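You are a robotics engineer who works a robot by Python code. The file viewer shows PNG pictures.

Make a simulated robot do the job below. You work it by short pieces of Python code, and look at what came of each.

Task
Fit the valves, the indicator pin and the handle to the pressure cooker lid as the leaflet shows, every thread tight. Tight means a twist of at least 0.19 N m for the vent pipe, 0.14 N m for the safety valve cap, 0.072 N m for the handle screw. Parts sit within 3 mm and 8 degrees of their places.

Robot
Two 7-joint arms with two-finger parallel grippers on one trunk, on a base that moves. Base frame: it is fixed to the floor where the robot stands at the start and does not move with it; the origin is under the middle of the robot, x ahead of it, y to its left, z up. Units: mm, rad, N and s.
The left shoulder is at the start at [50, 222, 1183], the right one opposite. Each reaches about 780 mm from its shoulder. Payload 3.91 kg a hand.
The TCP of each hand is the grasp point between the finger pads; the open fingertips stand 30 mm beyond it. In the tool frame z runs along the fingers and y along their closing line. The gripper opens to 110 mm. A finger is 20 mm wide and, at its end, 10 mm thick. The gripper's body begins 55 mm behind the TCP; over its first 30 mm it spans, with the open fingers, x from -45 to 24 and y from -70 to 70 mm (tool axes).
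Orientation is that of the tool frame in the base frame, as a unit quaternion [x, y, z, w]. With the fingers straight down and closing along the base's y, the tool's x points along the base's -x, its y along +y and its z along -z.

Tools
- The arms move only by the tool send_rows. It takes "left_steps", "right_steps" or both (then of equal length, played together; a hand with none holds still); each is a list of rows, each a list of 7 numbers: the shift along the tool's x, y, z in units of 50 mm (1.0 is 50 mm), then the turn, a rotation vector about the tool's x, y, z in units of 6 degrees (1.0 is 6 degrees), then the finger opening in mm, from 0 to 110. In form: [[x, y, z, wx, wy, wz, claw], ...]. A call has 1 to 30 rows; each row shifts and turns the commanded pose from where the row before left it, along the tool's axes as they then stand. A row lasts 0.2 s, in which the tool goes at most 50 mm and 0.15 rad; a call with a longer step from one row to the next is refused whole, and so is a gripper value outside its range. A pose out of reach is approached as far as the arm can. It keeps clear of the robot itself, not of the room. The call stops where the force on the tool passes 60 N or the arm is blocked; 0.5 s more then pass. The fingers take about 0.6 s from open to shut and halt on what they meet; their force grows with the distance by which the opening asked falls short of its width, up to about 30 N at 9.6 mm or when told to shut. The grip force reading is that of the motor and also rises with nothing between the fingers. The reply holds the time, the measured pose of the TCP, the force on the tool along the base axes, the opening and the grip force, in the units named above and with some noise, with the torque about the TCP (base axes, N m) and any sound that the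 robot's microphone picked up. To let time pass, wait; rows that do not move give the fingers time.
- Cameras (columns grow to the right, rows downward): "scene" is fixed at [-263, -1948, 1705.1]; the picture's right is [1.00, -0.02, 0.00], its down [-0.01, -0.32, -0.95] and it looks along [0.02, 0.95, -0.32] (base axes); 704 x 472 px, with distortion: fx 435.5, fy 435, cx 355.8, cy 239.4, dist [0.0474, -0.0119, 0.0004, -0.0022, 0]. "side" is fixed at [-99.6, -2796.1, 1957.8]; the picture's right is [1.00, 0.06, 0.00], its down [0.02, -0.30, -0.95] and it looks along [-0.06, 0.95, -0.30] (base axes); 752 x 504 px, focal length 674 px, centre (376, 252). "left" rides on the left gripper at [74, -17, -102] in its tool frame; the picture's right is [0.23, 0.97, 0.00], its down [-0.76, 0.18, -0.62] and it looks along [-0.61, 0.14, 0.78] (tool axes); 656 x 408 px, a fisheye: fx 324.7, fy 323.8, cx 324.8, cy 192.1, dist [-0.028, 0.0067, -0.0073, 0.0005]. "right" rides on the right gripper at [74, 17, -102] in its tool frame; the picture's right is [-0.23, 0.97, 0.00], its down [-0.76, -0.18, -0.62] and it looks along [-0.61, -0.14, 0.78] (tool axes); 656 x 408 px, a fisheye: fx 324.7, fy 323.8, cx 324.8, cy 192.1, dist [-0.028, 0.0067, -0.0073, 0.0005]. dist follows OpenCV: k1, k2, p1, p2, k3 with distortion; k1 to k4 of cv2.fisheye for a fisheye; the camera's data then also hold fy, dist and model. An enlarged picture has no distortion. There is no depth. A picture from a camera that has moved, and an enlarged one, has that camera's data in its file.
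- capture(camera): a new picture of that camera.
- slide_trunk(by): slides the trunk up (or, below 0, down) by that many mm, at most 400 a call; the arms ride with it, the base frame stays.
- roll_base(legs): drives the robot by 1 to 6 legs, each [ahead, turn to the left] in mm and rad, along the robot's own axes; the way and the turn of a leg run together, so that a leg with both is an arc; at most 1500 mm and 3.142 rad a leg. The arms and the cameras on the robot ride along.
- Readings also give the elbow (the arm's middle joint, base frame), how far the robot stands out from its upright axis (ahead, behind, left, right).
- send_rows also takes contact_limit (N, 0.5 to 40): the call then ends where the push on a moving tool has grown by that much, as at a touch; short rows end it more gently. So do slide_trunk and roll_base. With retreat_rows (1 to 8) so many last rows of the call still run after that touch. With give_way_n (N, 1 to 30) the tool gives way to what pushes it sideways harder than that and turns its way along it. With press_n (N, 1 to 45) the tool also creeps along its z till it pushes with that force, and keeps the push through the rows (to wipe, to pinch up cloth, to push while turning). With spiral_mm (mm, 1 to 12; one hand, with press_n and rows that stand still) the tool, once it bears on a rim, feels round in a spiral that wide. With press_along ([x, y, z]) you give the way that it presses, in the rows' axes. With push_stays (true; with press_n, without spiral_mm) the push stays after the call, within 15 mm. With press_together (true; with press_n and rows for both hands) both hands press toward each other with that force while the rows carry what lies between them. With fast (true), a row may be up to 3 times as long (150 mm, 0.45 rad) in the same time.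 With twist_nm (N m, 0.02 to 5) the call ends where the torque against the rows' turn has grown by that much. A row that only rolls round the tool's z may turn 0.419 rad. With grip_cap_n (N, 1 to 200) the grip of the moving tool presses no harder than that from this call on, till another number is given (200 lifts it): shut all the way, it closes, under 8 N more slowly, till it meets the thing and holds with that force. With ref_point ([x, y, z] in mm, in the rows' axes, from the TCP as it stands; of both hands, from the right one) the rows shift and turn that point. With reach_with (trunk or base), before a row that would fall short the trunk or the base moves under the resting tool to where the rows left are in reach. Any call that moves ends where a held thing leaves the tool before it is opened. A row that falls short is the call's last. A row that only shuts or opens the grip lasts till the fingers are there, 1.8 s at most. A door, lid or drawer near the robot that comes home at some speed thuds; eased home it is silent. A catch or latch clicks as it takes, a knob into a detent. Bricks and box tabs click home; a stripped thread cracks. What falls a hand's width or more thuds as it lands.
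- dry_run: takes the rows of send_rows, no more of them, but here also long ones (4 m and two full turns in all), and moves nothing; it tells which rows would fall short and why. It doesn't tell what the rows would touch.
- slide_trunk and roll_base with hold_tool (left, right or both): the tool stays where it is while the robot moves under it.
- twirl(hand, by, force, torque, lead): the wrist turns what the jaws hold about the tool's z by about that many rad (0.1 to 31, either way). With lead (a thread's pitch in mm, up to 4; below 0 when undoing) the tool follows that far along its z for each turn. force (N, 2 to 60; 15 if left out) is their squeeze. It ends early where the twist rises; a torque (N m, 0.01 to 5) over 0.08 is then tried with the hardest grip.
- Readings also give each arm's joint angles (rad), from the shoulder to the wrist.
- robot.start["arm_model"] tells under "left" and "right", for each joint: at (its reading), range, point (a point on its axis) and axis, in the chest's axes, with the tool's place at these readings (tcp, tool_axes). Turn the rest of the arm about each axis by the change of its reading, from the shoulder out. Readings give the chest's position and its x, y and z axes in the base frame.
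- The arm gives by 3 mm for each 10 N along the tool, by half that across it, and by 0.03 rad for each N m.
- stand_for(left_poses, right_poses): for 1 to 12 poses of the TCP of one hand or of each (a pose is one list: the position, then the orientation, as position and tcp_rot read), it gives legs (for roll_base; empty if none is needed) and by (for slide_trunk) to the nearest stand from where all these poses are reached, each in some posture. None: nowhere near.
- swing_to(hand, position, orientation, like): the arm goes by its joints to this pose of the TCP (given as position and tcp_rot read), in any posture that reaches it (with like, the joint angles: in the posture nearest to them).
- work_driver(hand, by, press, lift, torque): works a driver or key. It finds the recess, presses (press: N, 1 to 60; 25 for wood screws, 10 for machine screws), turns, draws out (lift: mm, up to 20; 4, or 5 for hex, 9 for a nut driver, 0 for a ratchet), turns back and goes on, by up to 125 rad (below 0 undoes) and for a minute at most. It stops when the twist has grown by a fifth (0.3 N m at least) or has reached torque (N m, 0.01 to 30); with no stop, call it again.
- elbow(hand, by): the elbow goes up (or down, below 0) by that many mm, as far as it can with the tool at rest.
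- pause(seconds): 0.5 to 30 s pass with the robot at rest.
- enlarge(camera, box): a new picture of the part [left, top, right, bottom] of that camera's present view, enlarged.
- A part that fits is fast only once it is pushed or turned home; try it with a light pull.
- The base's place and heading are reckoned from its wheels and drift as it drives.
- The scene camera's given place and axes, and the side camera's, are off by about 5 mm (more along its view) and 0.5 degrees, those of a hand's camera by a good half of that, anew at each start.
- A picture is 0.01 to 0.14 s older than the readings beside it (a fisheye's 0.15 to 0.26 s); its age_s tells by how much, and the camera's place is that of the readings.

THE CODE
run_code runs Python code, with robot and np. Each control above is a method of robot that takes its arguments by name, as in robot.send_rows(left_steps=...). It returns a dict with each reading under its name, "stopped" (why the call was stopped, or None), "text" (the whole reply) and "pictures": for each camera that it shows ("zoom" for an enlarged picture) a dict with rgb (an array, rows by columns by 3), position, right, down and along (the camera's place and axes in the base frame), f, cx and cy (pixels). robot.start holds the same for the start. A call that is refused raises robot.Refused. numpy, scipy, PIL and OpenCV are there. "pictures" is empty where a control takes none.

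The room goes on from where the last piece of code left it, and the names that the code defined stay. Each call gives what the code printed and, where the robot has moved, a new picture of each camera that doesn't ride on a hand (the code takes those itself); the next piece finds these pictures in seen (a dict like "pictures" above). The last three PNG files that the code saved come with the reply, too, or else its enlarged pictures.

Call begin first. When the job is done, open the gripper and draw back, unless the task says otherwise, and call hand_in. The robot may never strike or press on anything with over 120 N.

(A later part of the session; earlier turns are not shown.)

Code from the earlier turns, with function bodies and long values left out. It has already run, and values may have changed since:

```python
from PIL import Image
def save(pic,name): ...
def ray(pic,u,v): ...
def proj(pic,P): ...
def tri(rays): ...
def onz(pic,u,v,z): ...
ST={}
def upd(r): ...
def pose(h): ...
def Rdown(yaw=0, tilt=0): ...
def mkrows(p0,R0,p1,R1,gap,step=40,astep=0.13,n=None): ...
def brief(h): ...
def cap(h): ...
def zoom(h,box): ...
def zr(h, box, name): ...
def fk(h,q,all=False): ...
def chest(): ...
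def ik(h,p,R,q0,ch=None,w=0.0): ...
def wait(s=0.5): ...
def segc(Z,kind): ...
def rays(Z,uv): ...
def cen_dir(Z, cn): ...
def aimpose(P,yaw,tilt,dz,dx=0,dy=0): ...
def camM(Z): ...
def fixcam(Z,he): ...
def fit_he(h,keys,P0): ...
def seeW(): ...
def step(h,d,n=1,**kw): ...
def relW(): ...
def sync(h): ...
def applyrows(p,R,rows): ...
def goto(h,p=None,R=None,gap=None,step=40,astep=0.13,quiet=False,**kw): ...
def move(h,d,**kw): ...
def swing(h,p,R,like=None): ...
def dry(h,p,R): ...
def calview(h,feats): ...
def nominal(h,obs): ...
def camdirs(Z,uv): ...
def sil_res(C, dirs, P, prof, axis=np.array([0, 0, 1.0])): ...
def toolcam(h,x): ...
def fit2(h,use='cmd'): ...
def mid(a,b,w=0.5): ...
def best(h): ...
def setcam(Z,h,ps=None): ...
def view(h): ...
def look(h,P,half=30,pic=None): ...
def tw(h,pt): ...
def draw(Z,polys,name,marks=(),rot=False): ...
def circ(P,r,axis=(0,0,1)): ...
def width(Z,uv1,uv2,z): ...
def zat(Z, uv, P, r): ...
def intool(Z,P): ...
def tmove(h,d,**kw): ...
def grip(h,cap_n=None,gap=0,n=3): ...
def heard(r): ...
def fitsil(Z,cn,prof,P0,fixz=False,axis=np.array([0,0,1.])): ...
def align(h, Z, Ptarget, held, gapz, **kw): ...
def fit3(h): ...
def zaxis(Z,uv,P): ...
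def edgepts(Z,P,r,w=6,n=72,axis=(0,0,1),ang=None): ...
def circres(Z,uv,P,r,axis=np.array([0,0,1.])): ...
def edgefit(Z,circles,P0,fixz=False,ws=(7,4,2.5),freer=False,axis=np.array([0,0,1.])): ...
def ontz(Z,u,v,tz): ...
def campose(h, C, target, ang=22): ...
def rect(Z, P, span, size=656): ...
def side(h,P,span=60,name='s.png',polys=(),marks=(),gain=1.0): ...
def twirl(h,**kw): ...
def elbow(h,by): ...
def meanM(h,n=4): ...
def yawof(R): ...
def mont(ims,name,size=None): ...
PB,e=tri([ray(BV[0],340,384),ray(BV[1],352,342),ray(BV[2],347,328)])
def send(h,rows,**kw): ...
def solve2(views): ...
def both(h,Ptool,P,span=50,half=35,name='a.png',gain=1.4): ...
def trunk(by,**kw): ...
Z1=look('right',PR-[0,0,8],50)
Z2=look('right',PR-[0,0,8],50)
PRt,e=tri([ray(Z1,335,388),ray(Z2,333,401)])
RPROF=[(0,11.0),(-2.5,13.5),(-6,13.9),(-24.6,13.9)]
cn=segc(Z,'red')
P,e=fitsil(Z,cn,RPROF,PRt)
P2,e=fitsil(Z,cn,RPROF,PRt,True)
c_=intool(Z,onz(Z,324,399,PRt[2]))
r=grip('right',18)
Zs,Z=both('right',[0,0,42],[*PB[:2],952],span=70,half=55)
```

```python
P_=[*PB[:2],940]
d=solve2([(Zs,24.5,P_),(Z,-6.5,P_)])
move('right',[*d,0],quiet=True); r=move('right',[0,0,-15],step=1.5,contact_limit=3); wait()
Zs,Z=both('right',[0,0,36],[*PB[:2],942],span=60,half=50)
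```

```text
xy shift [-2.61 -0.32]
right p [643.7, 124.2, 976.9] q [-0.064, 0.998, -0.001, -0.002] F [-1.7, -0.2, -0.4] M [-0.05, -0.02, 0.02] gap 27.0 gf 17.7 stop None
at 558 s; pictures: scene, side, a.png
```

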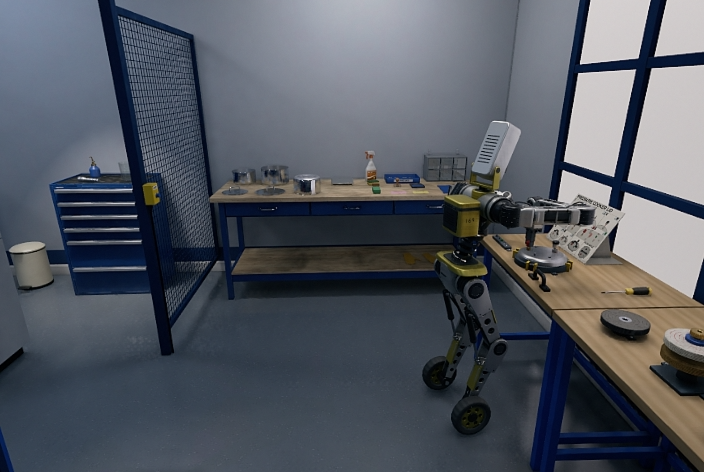

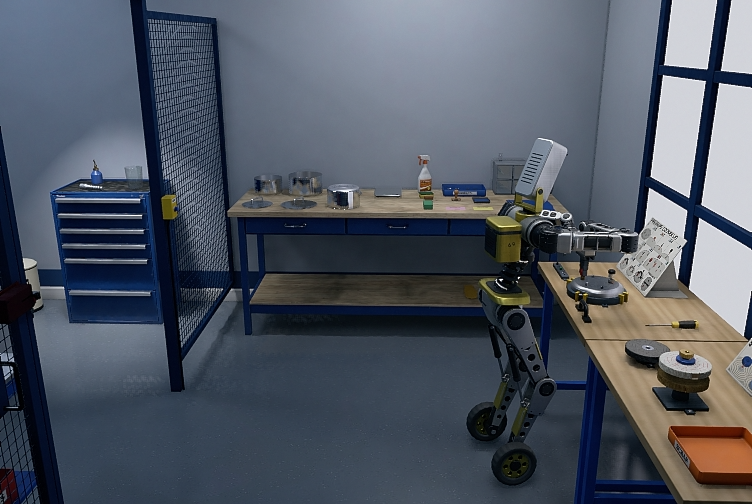

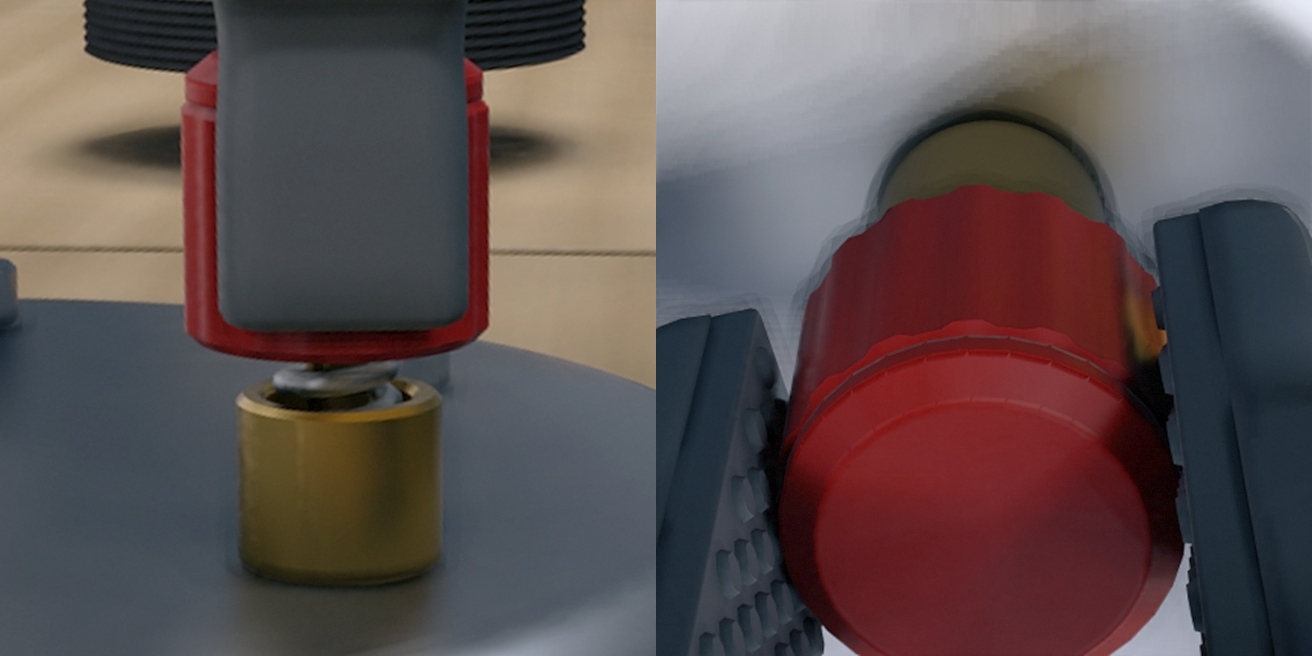

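```python
d=solve2([(Zs,2.5,P_),(Z,6,P_)])
move('right',[*d,-1.5],quiet=True); r=move('right',[0,0,-12],step=0.7,contact_limit=3); wait(); brief('right')
Zs,Z=both('right',[0,0,30],[*PB[:2],942],span=60,half=50)
```

```text
xy shift [-0.29  0.49]
right p [641.7, 125.4, 968.6] q [-0.064, 0.998, -0.001, -0.002] F [-0.3, -1.2, -0.4] M [-0.04, 0.01, -0.01] gap 27.0 gf 17.5 stop stopped in row 8 (right hand): the force on the tool changed by as much as was asked; the commanded pose now lies on the row's line, as far along as the tool got
right p [641.7, 125.4, 968.6] q [-0.064, 0.998, -0.001, -0.002] F [-0.1, -0.9, -0.6] M [-0.04, -0.01, -0.02] gap 27.0 gf 17.1 stop None
at 561 s; pictures: scene, side, a.png
```

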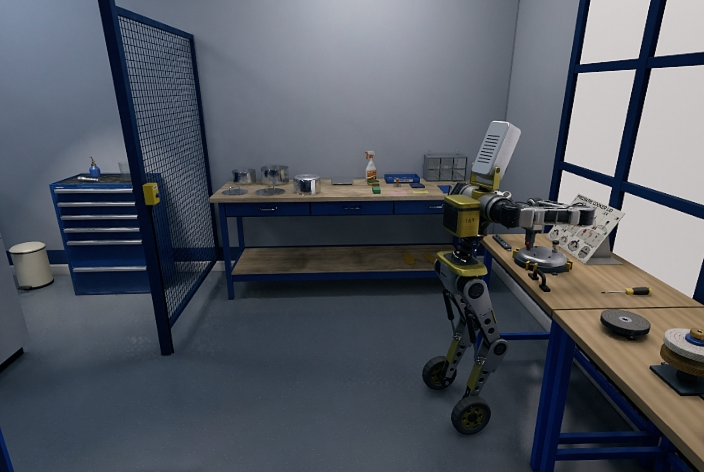

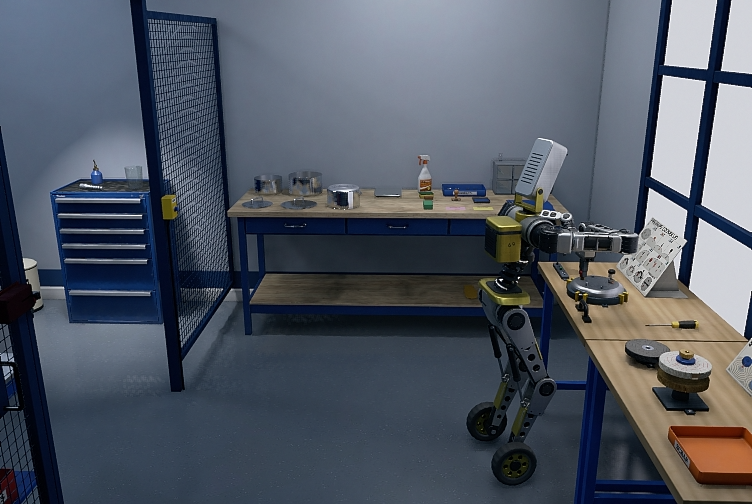

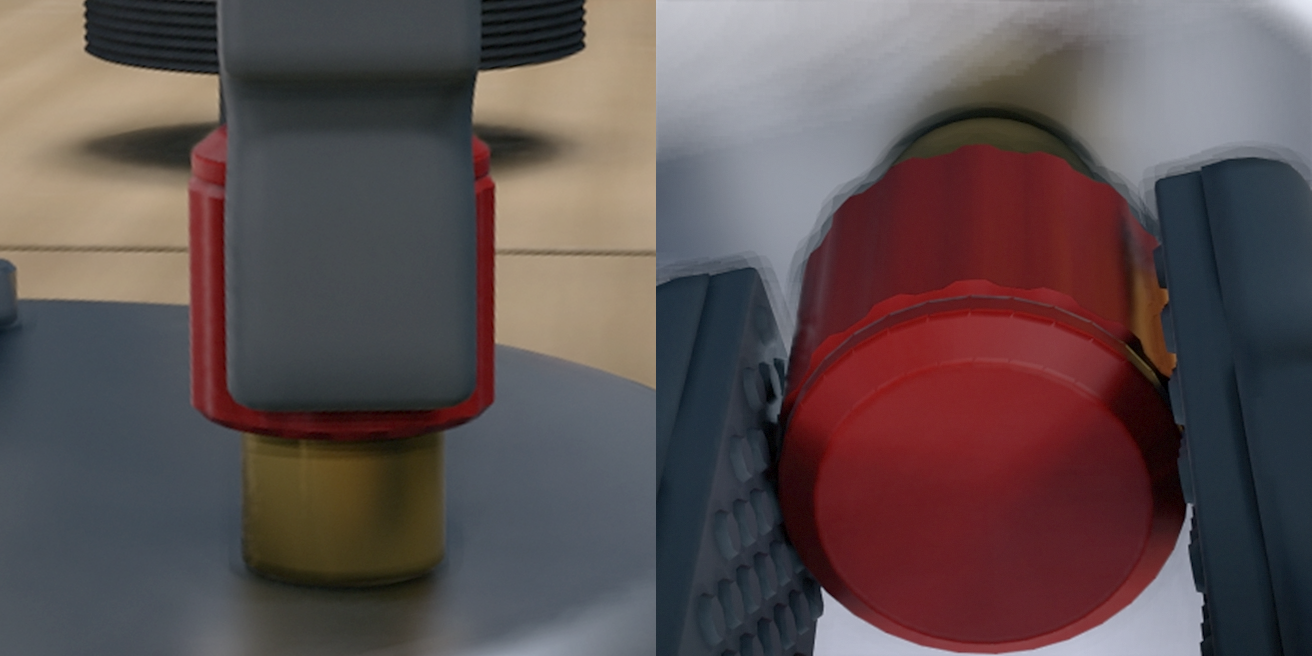

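```python
r=send('right',[[0,0,0,0,0,-1.5,0]]*10,press_n=3,twist_nm=0.12); heard(r); wait(); brief('right')
Za=side('left',[*PB[:2],942],span=60,name='a.png',gain=1.4)
r=send('right',[[0,0,0,0,0,1.5,0]]*16,press_n=4,twist_nm=0.12); heard(r); wait(); brief('right')
Zb=side('left',[*PB[:2],942],span=60,name='b.png',gain=1.4); mont(['a.png','b.png'],'a.png'); Image.new('RGB',(8,8)).save('b.png')
```

```text
>> right joints allow a turn about the tool's z of: [1.222, -4.712] | stopped in row 3 (right hand): the torque grew by the amount asked; the commanded pose is now the measured one
right p [641.7, 125.3, 968.2] q [-0.112, 0.994, -0.001, -0.001] F [0.1, -0.1, -0.6] M [0.0, -0.04, 0.03] gap 26.7 gf 15.9 stop None
  >> right hand out of reach, approached as far as the arm can: row 9 (row 9: joint 7 at its end (1 is at the shoulder); short by 0.0 mm and 0.14 rad) | right joints allow a turn about the tool's z of: [0.0, -5.934]
right p [642.7, 125.1, 967.6] q [0.503, 0.864, 0.0, -0.002] F [0.2, -0.5, 2.4] M [-0.02, 0.01, 0.03] gap 26.7 gf 16.1 stop None
at 565 s; pictures: scene, side, a.png, b.png
```

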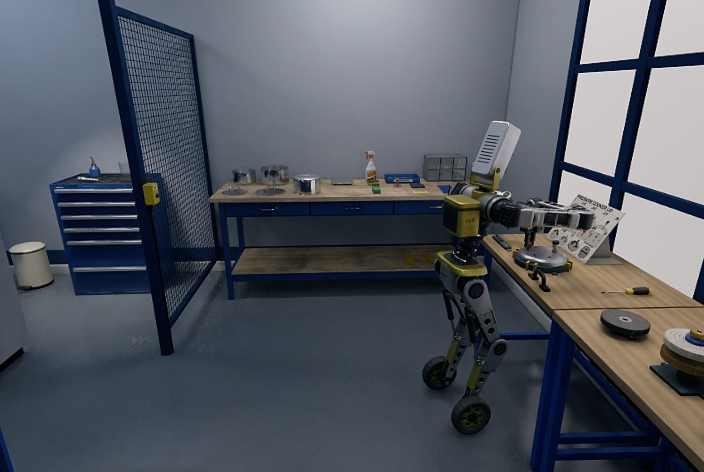

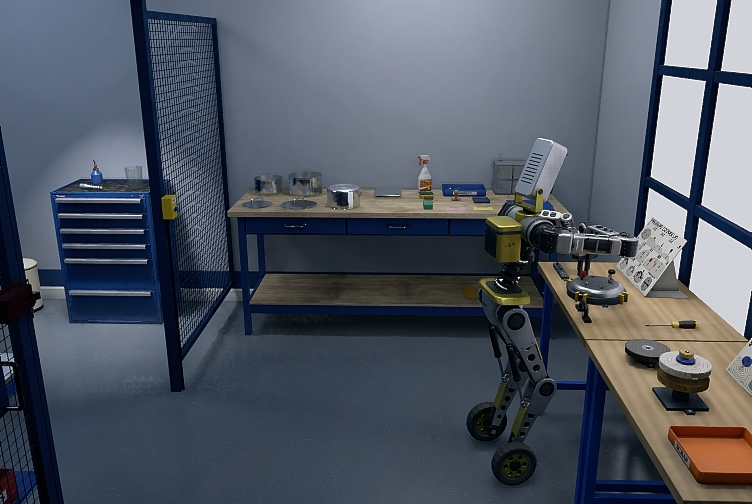

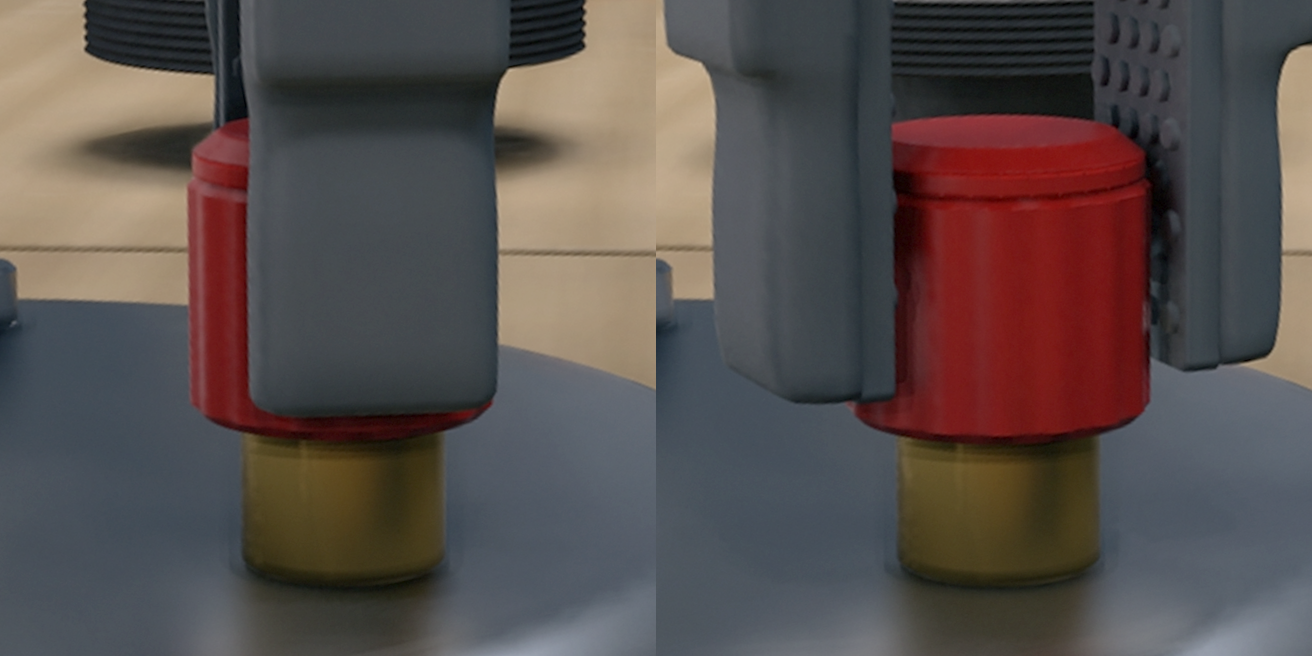

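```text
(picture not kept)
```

```python
r=twirl('right',by=12.5,force=12,lead=1.5,torque=0.19); print(ST['right_joint angles'],ST['right_elbow'])
wait(); Zb=side('left',[*PB[:2],942],span=60,name='a.png',gain=1.4)
```

```text
>> fingers rolled: 12.497 | strokes: 6
right p [642.4, 125.5, 966.2] q [0.88, -0.475, 0.004, 0.007] F [0.3, -0.6, 1.2] M [0.0, 0.06, 0.01] gap 41.8 gf 0.0 stop None
[1.316, 0.344, -1.414, 2.059, 1.395, -1.758, -0.213] [728.8, -145.7, 1111.2]
at 618 s; pictures: scene, side, a.png
```

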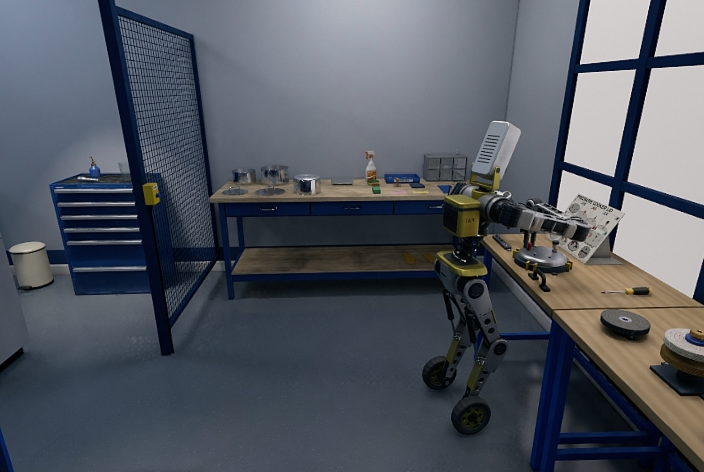

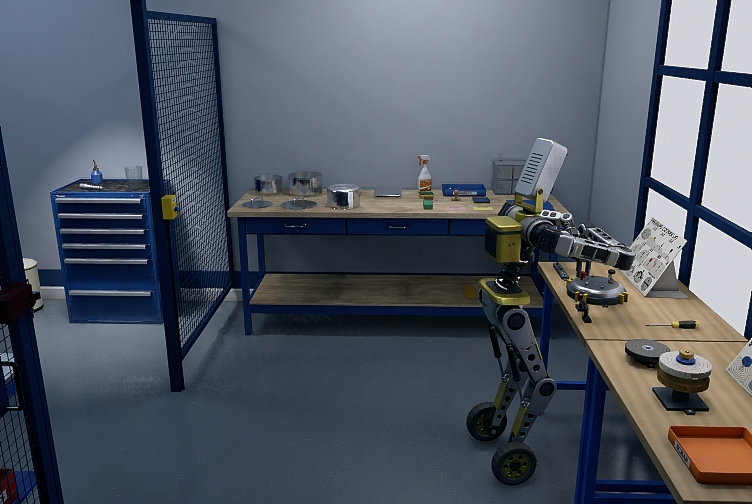

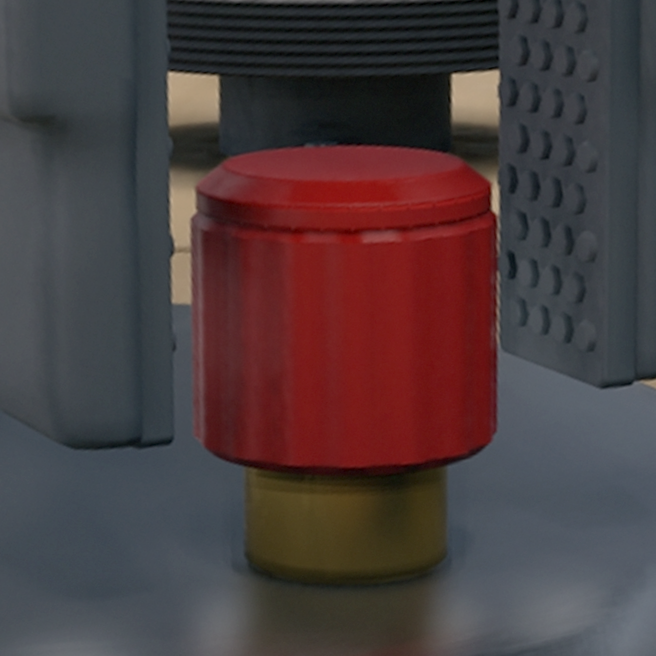

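```python
elbow('right',100)
goto('right',R=Rdown(100),quiet=True); wait()
Z=look('right',tw('right',[0,0,18]),55); cn=segc(Z,'red'); P,e=fitsil(Z,cn,RPROF,tw('right',[0,0,9.4])); c_=intool(Z,P); print(c_,e)
draw(Z,[circ(tw('right',[0,0,9.4]),11)],'b.png')
r=twirl('right',by=20,force=12,lead=1.5,torque=0.2); print(ST['right_joint angles'],ST['right_elbow'])
wait(); Zb=side('left',[*PB[:2],942],span=60,name='a.png',gain=1.4); mont(['a.png','b.png'],'a.png'); Image.new('RGB',(8,8)).save('b.png')
```

```text
right elbow [734.3, -140.8, 1199.1] [1.676, 0.342, -1.737, 2.061, 1.604, -1.424, -0.187] [642.3, 125.4, 966.5]
[1.04 0.64 5.92] 0.07636298948076892
  >> fingers rolled: 4.712 | strokes: 4 | stopped: the twist at the wrist rose to the torque asked for
right p [642.6, 125.8, 964.5] q [-0.456, 0.89, 0.0, 0.003] F [-0.2, 0.3, -0.4] M [-0.03, -0.01, 0.01] gap 41.8 gf 0.1 stop the twist at the wrist rose to the torque asked for
[1.494, 0.368, -1.571, 2.07, 1.491, -1.581, 1.012] [731.7, -148.8, 1152.7]
at 646 s; pictures: scene, side, a.png, b.png
```

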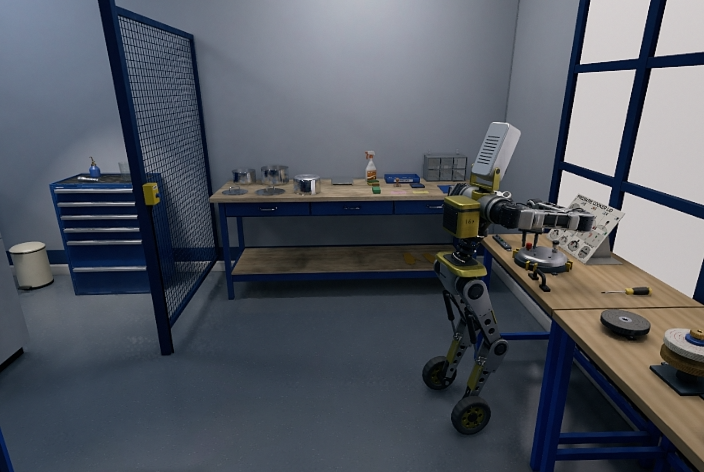

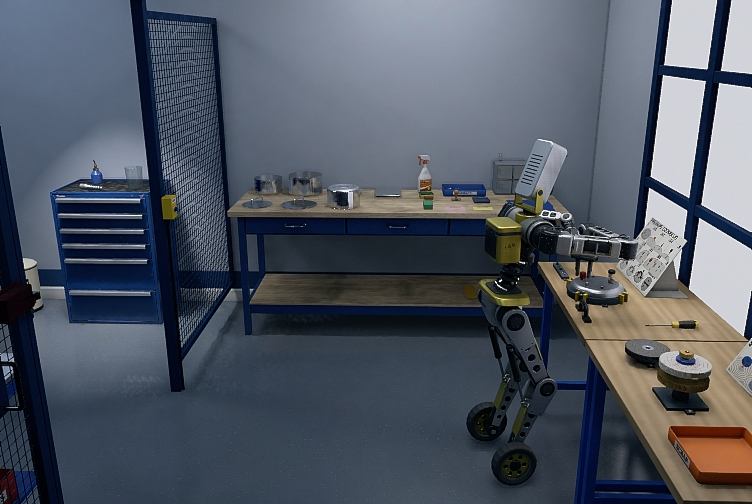

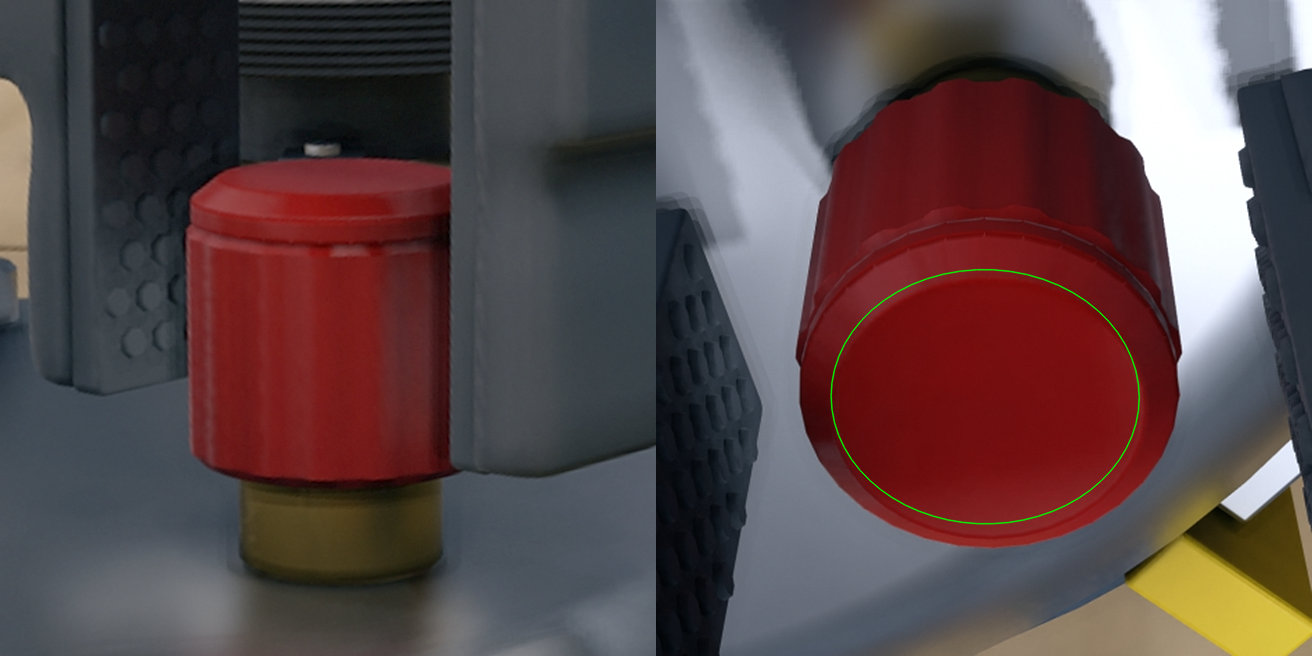

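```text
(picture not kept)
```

```python
goto('right',R=Rdown(80),quiet=True)
grip('right',200); wait(1); brief('right')
def torquetest(h,t,n=16,rate=0.25):
    y0=yawof(pose(h)[1]); m0=meanM(h,2)[1][2]
    r=send(h,[[0,0,0,0,0,rate,0]]*n,twist_nm=t); heard(r); print('M before',round(m0,3),'after',ST[h+'_moment'],'turned',round((y0-yawof(pose(h)[1])+180)%360-180,1)); return r
torquetest('right',0.22); wait(2)
torquetest('right',0.22); 
```

```text
right p [642.3, 125.7, 964.5] q [-0.644, 0.765, 0.002, -0.002] F [0.2, 0.4, -0.9] M [-0.01, 0.05, 0.06] gap 26.7 gf 29.8 stop None
right p [642.3, 125.7, 964.5] q [-0.646, 0.764, 0.002, 0.0] F [0.4, -0.4, 0.5] M [0.03, -0.06, 0.1] gap 26.7 gf 29.9 stop None
  >> right joints allow a turn about the tool's z of: [2.443, -3.491] | stopped in row 3 (right hand): the torque grew by the amount asked; the commanded pose is now the measured one
M before 0.085 after [0.0, -0.02, 0.01] turned 2.3
  >> right joints allow a turn about the tool's z of: [2.443, -3.491] | stopped in row 3 (right hand): the torque grew by the amount asked; the commanded pose is now the measured one
M before -0.025 after [0.0, 0.05, -0.08] turned 0.4
at 655 s; pictures: scene, side
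```

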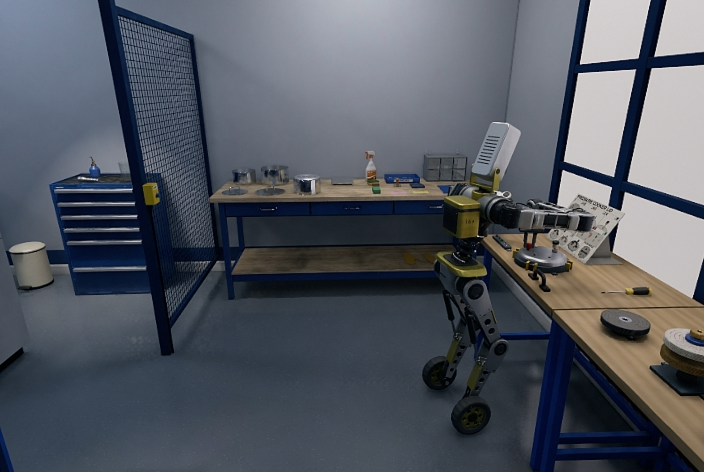

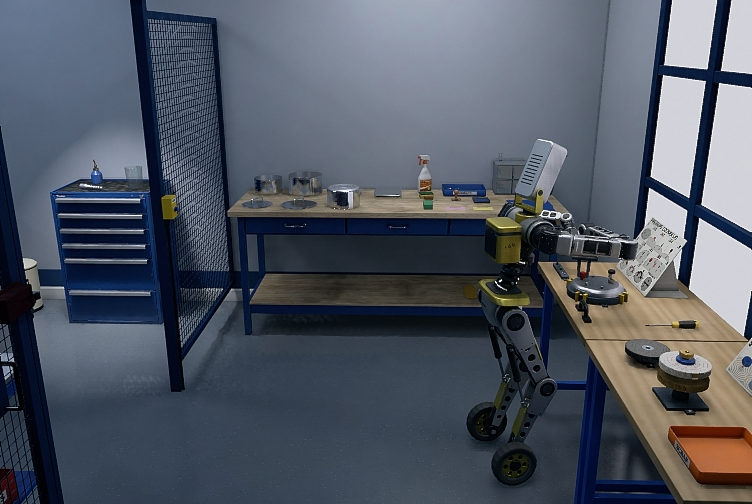

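```python
grip('right',gap=44); move('right',[0,0,75],step=10,quiet=True)
goto('right',[690,-130,1060],Rdown(80),gap=110,quiet=True)
p,R=campose('right',[690,-240,1000],[646,50,940]); goto('right',p,R); print(ST['right_elbow'],ST['right_joint angles'])
PG=np.array([602,388.4,886.8]); GPROF=[(0,5.4),(-1.6,7.0),(-9.1,7.0)]
goto('left',[610,390,1010],Rdown(-70),gap=30,quiet=True)
goto('left',[*PG[:2],960],Rdown(-10),quiet=True)
goto('left',[*PG[:2],920],step=8); wait(); print(ST['left_elbow'],ST['left_joint angles'])
Z=look('left',PG,35); cn=segc(Z,'green'); P,e=fitsil(Z,cn,GPROF,PG); print(P,e,intool(Z,P)); P,e=fitsil(Z,cn,GPROF,PG,True); print(P,e,intool(Z,P))
draw(Z,[circ(P,5.4),circ(P-[0,0,9.1],7)],'a.png')
Zs=side('right',[646,50.5,938],span=60,name='b.png',gain=1.4); mont(['a.png','b.png'],'a.png'); Image.new('RGB',(8,8)).save('b.png')
```

```text
right p [642.3, 125.8, 964.4] q [-0.628, 0.778, 0.001, 0.0] F [0.7, 0.6, 0.2] M [0.02, -0.02, 0.02] gap 43.2 gf 0.0 stop None
right p [691.4, -114.3, 1005.8] q [0.669, -0.574, -0.359, -0.306] F [-1.0, 0.2, 0.1] M [-0.03, 0.02, 0.0] gap 109.7 gf 0.1 stop None
[487.3, -430.3, 1186.8] [1.29, 1.726, -1.573, 2.129, 2.489, -0.998, -1.503]
left p [603.4, 387.7, 919.1] q [0.088, 0.996, 0.0, -0.001] F [0.1, 0.3, -0.3] M [0.02, 0.03, -0.01] gap 32.0 gf 0.5 stop None
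[391.5, 580.8, 1130.7] [1.201, 1.124, -1.417, 2.192, 1.337, -1.518, 0.628]
[599.56 388.88 887.9 ] 0.10125297554422419 [ 3.19  0.24 31.47]
[600.19 388.96 886.8 ] 0.11773206876026787 [ 2.58  0.43 32.56]
at 668 s; pictures: scene, side, a.png, b.png
```

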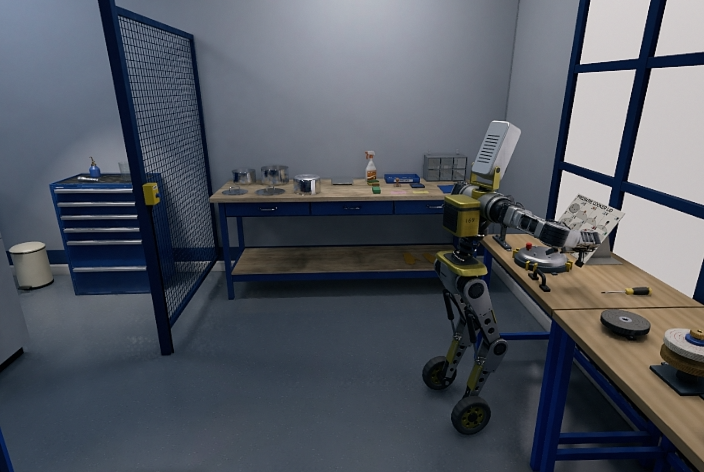

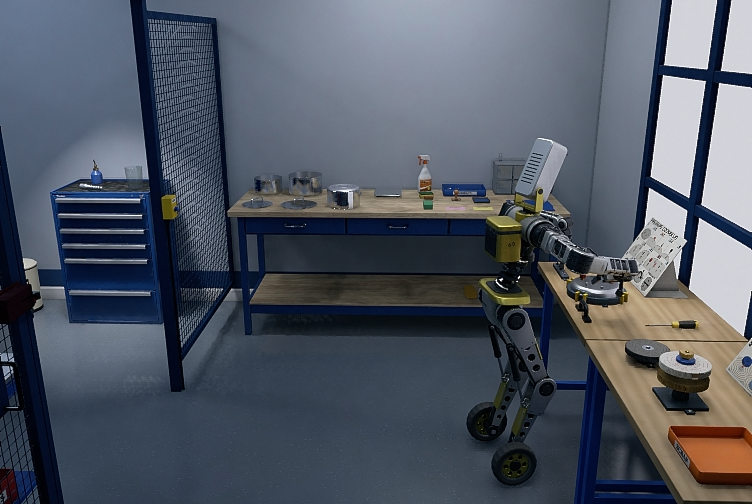

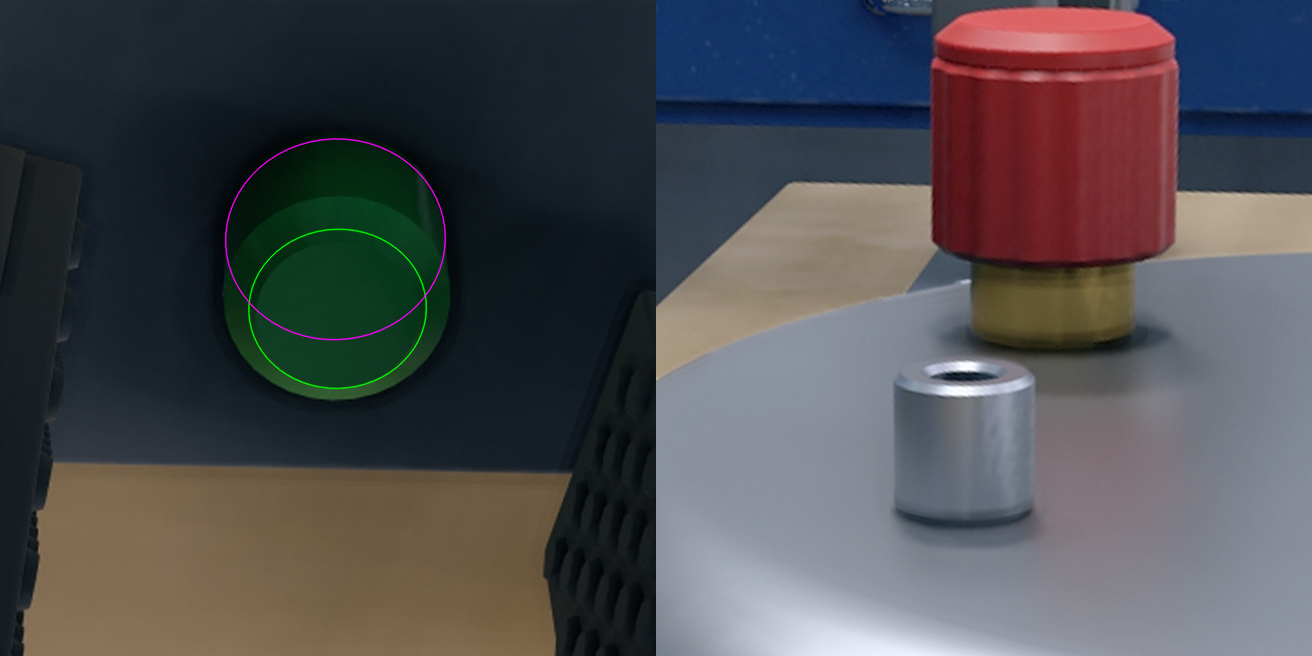

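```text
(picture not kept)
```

```python
GPROF=[(0,5.0),(-2.2,7.0),(-9.6,7.0)]
P,e=fitsil(Z,cn,GPROF,PG); print(P,e,intool(Z,P))
tmove('left',[2.7,0.4,5],gap=26,quiet=True)
r=move('left',[0,0,-9],step=0.7,contact_limit=2.5); wait(); brief('left')
Z=look('left',tw('left',[0,0,22]),35); cn=segc(Z,'green'); P,e=fitsil(Z,cn,GPROF,tw('left',[0,0,20])); print(P,e,intool(Z,P)); P,e=fitsil(Z,cn,GPROF,tw('left',[0,0,20.2]),True); print(P,e,intool(Z,P))
draw(Z,[circ(P,5.0),circ(P-[0,0,9.6],7)],'a.png')
```

```text
[599.44 388.87 888.69] 0.09897262848239663 [ 3.31  0.21 30.67]
left p [599.0, 388.2, 906.1] q [0.088, 0.996, 0.0, -0.001] F [0.3, 0.5, 1.1] M [0.03, -0.01, -0.02] gap 25.7 gf 0.2 stop None
left p [599.0, 388.2, 906.1] q [0.088, 0.996, 0.0, -0.001] F [0.6, -0.1, 0.1] M [0.0, 0.0, 0.0] gap 25.7 gf 0.0 stop None
[602.66 388.47 883.09] 0.19614378305496372 [-3.23  0.44 22.9 ]
[601.43 388.17 885.8 ] 0.2127264417251009 [-2.07 -0.07 20.2 ]
at 673 s; pictures: scene, side, a.png
```

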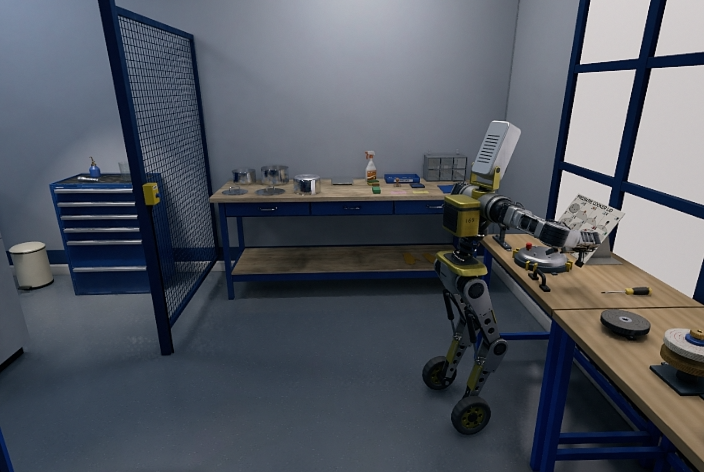

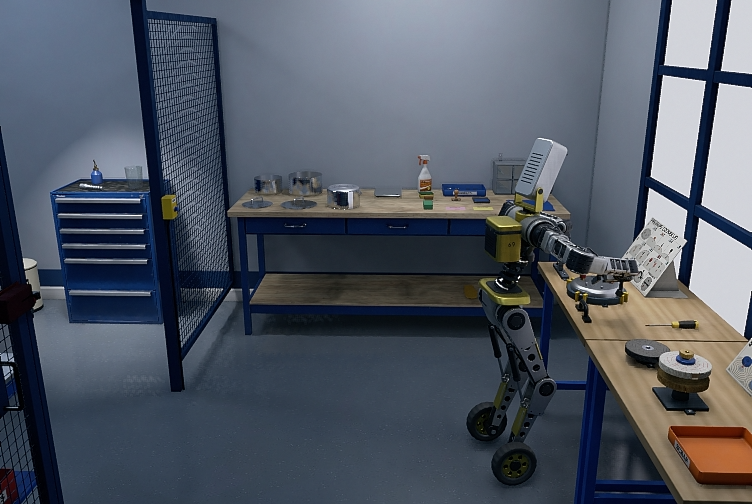

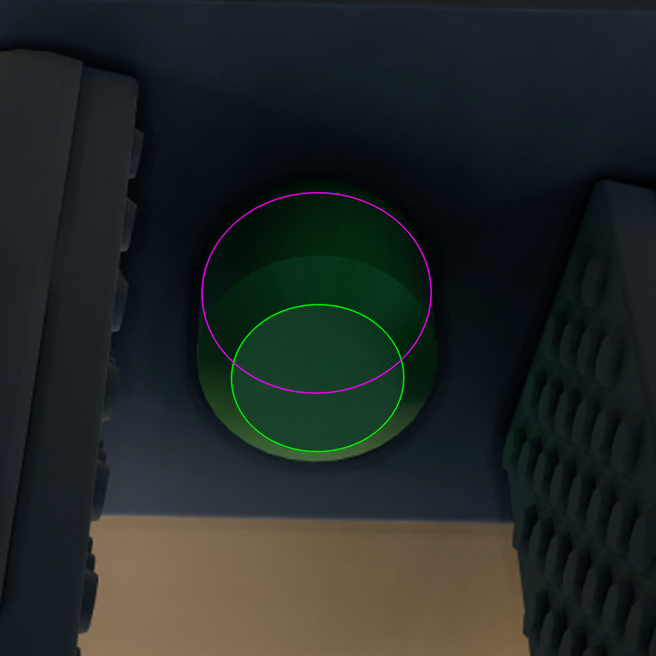

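```python
tmove('left',[-1.8,-0.1,-0.8],quiet=True)
r=grip('left',7); heard(r); grip('left',14)
r=move('left',[0,0,25],step=2,contact_limit=8); heard(r); wait()
Z=look('left',tw('left',[0,0,28]),35); draw(Z,[circ(tw('left',[0,0,21]),5.0)],'b.png')
move('left',[0,0,95],step=20,quiet=True)
goto('left',[644.8,50.5,1026],Rdown(9),step=25,quiet=True)
goto('left',[644.8,50.5,934+31+24],step=6); wait(); print(ST['left_elbow'],ST['left_joint angles'])
Zs,Z=both('left',[0,0,45],[644.8,50.5,944],span=60,half=35)
```

```text
left p [601.8, 388.4, 906.5] q [0.088, 0.996, 0.0, -0.001] F [0.7, -1.4, -0.1] M [0.01, 0.03, 0.0] gap 13.3 gf 6.6 stop None
  >> left joints allow a turn about the tool's z of: [3.665, -2.443]
left p [601.8, 388.4, 906.5] q [0.088, 0.996, 0.0, -0.001] F [0.0, 1.6, 0.5] M [0.03, 0.04, -0.02] gap 12.9 gf 13.7 stop None
left p [602.1, 388.3, 932.6] q [0.088, 0.996, 0.0, -0.001] F [-0.3, 0.3, 0.5] M [-0.02, -0.01, 0.0] gap 12.9 gf 13.1 stop None
  >> left joints allow a turn about the tool's z of: [3.665, -2.269]
left p [644.0, 51.1, 988.9] q [-0.081, 0.997, 0.0, -0.001] F [0.1, -0.4, -0.6] M [-0.02, 0.01, 0.02] gap 12.9 gf 13.1 stop None
[619.4, 337.1, 1154.2] [1.463, -0.044, -1.501, 1.761, 1.482, -1.663, 1.7]
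at 687 s; pictures: scene, side, b.png, a.png
```

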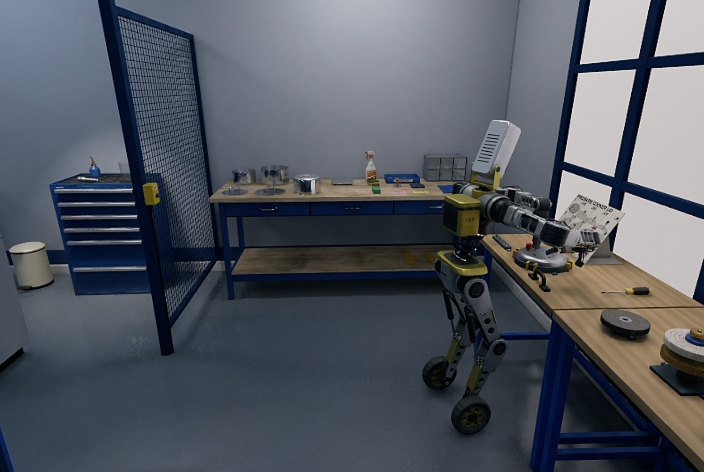

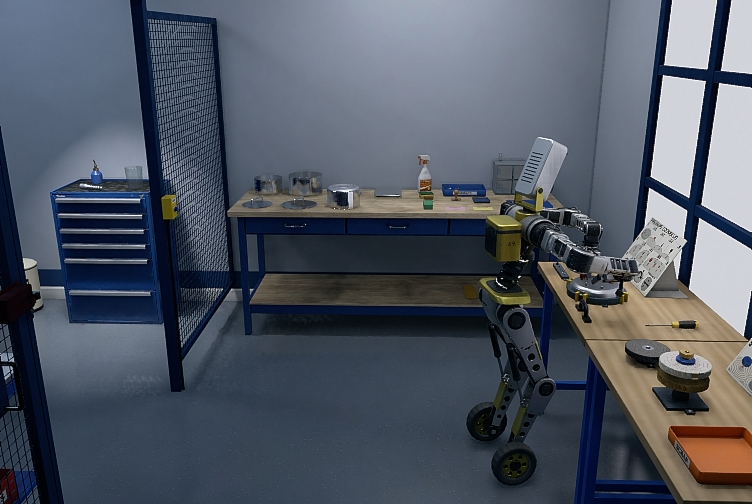

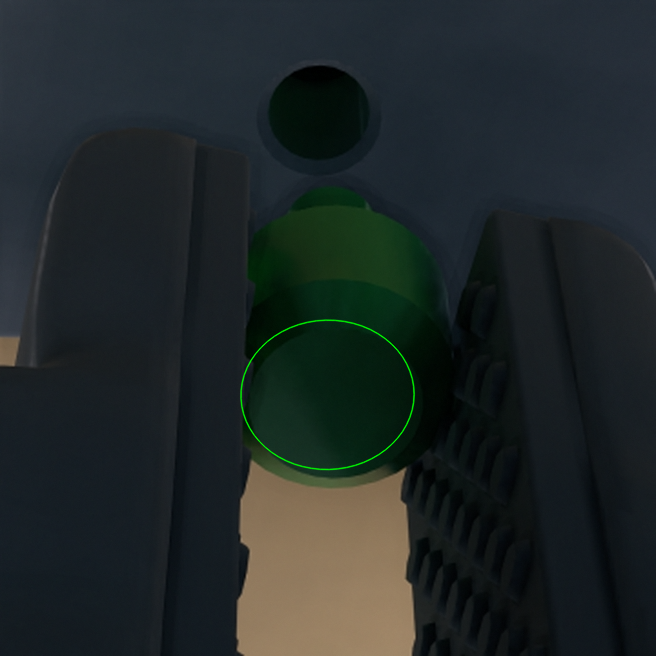

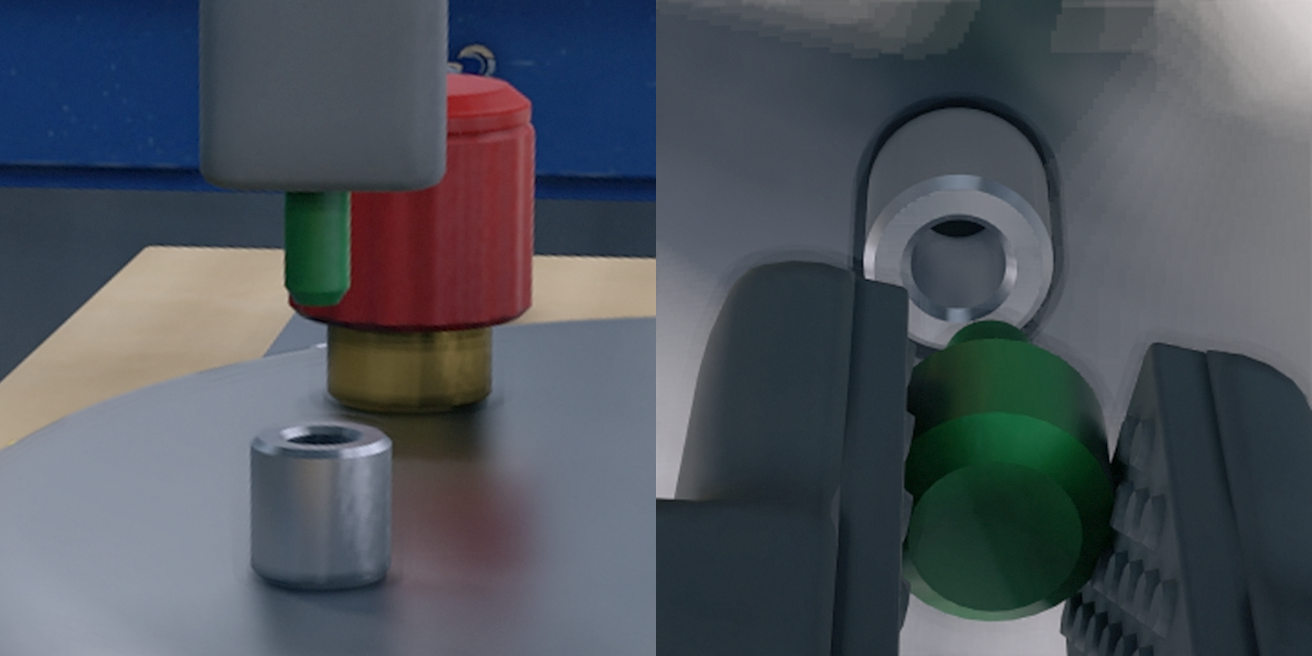

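```python
P_=[644.8,50.5,936]
d=solve2([(Zs,3,P_),(Z,-28,P_)])
move('left',[*d,-4],quiet=True); move('left',[0,0,-7],step=2); wait()
Zs,Z=both('left',[0,0,40],[644.8,50.5,938],span=45,half=30)
```

```text
xy shift [ 0.57 -1.83]
left p [644.9, 48.7, 977.1] q [-0.08, 0.997, 0.0, -0.001] F [-0.2, 0.3, -1.0] M [-0.01, -0.02, -0.02] gap 12.9 gf 13.5 stop None
at 689 s; pictures: scene, side, a.png
```

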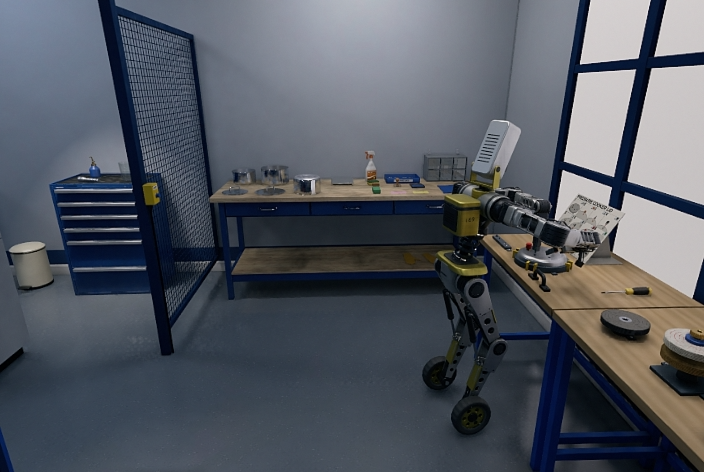

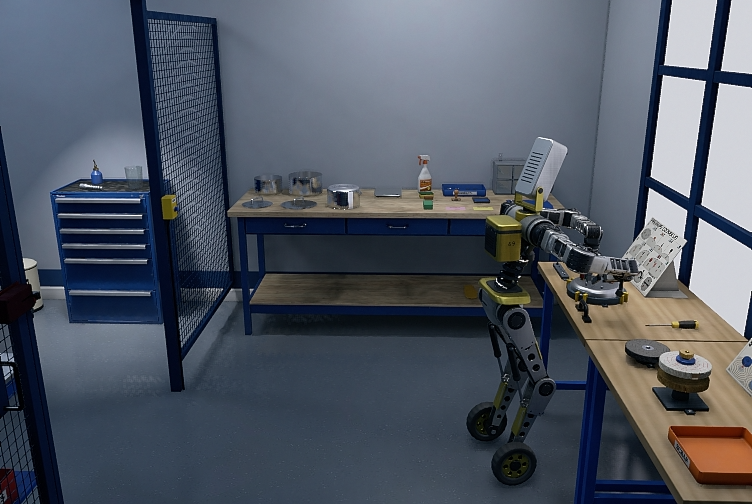

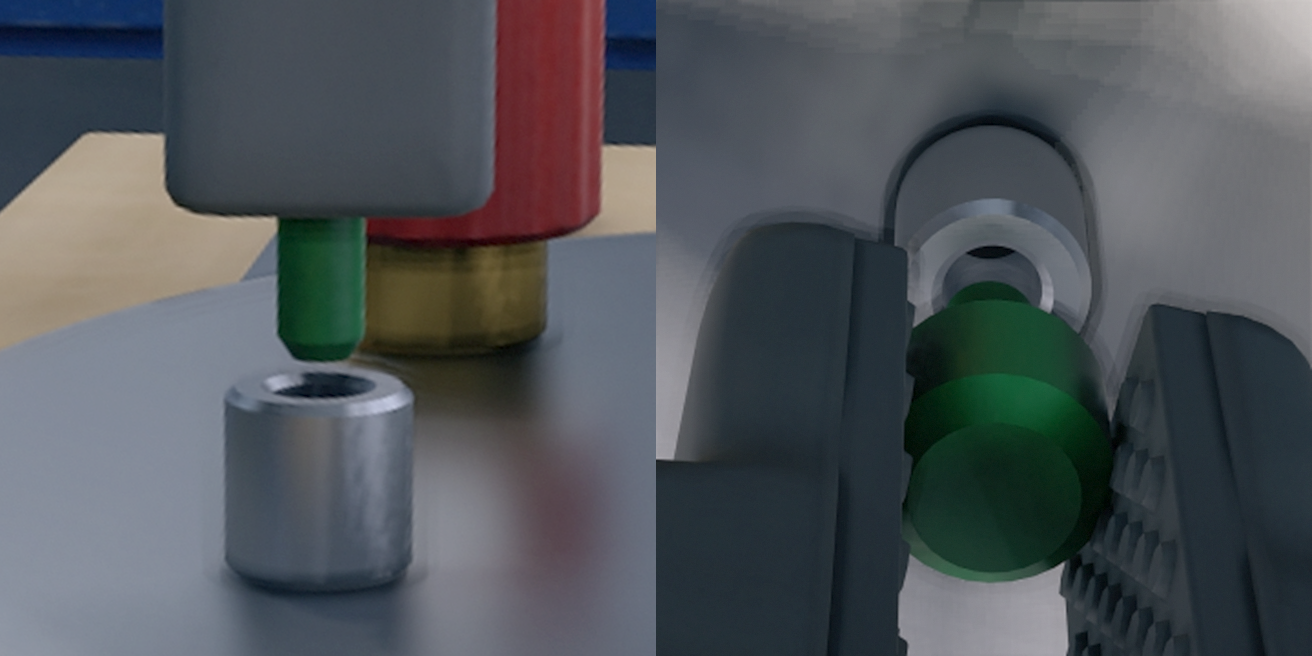

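```python
d=solve2([(Zs,-2,P_),(Z,4,P_)])
move('left',[*d,-1.2],quiet=True); r=move('left',[0,0,-17],step=0.7,contact_limit=3.5); wait(); brief('left')
Zs,Z=both('left',[0,0,30],[644.8,50.5,938],span=45,half=30)
```

```text
xy shift [-0.17  0.21]
left p [644.8, 48.7, 962.9] q [-0.081, 0.997, 0.0, -0.001] F [0.1, 0.6, 0.2] M [-0.05, -0.02, 0.01] gap 12.9 gf 13.2 stop stopped in row 22 (left hand): the force on the tool changed by as much as was asked; the commanded pose now lies on the row's line, as far along as the tool got
left p [644.8, 48.7, 962.9] q [-0.081, 0.997, 0.0, -0.001] F [-0.6, -0.1, 0.6] M [-0.02, -0.01, 0.02] gap 12.9 gf 13.4 stop None
at 695 s; pictures: scene, side, a.png
```

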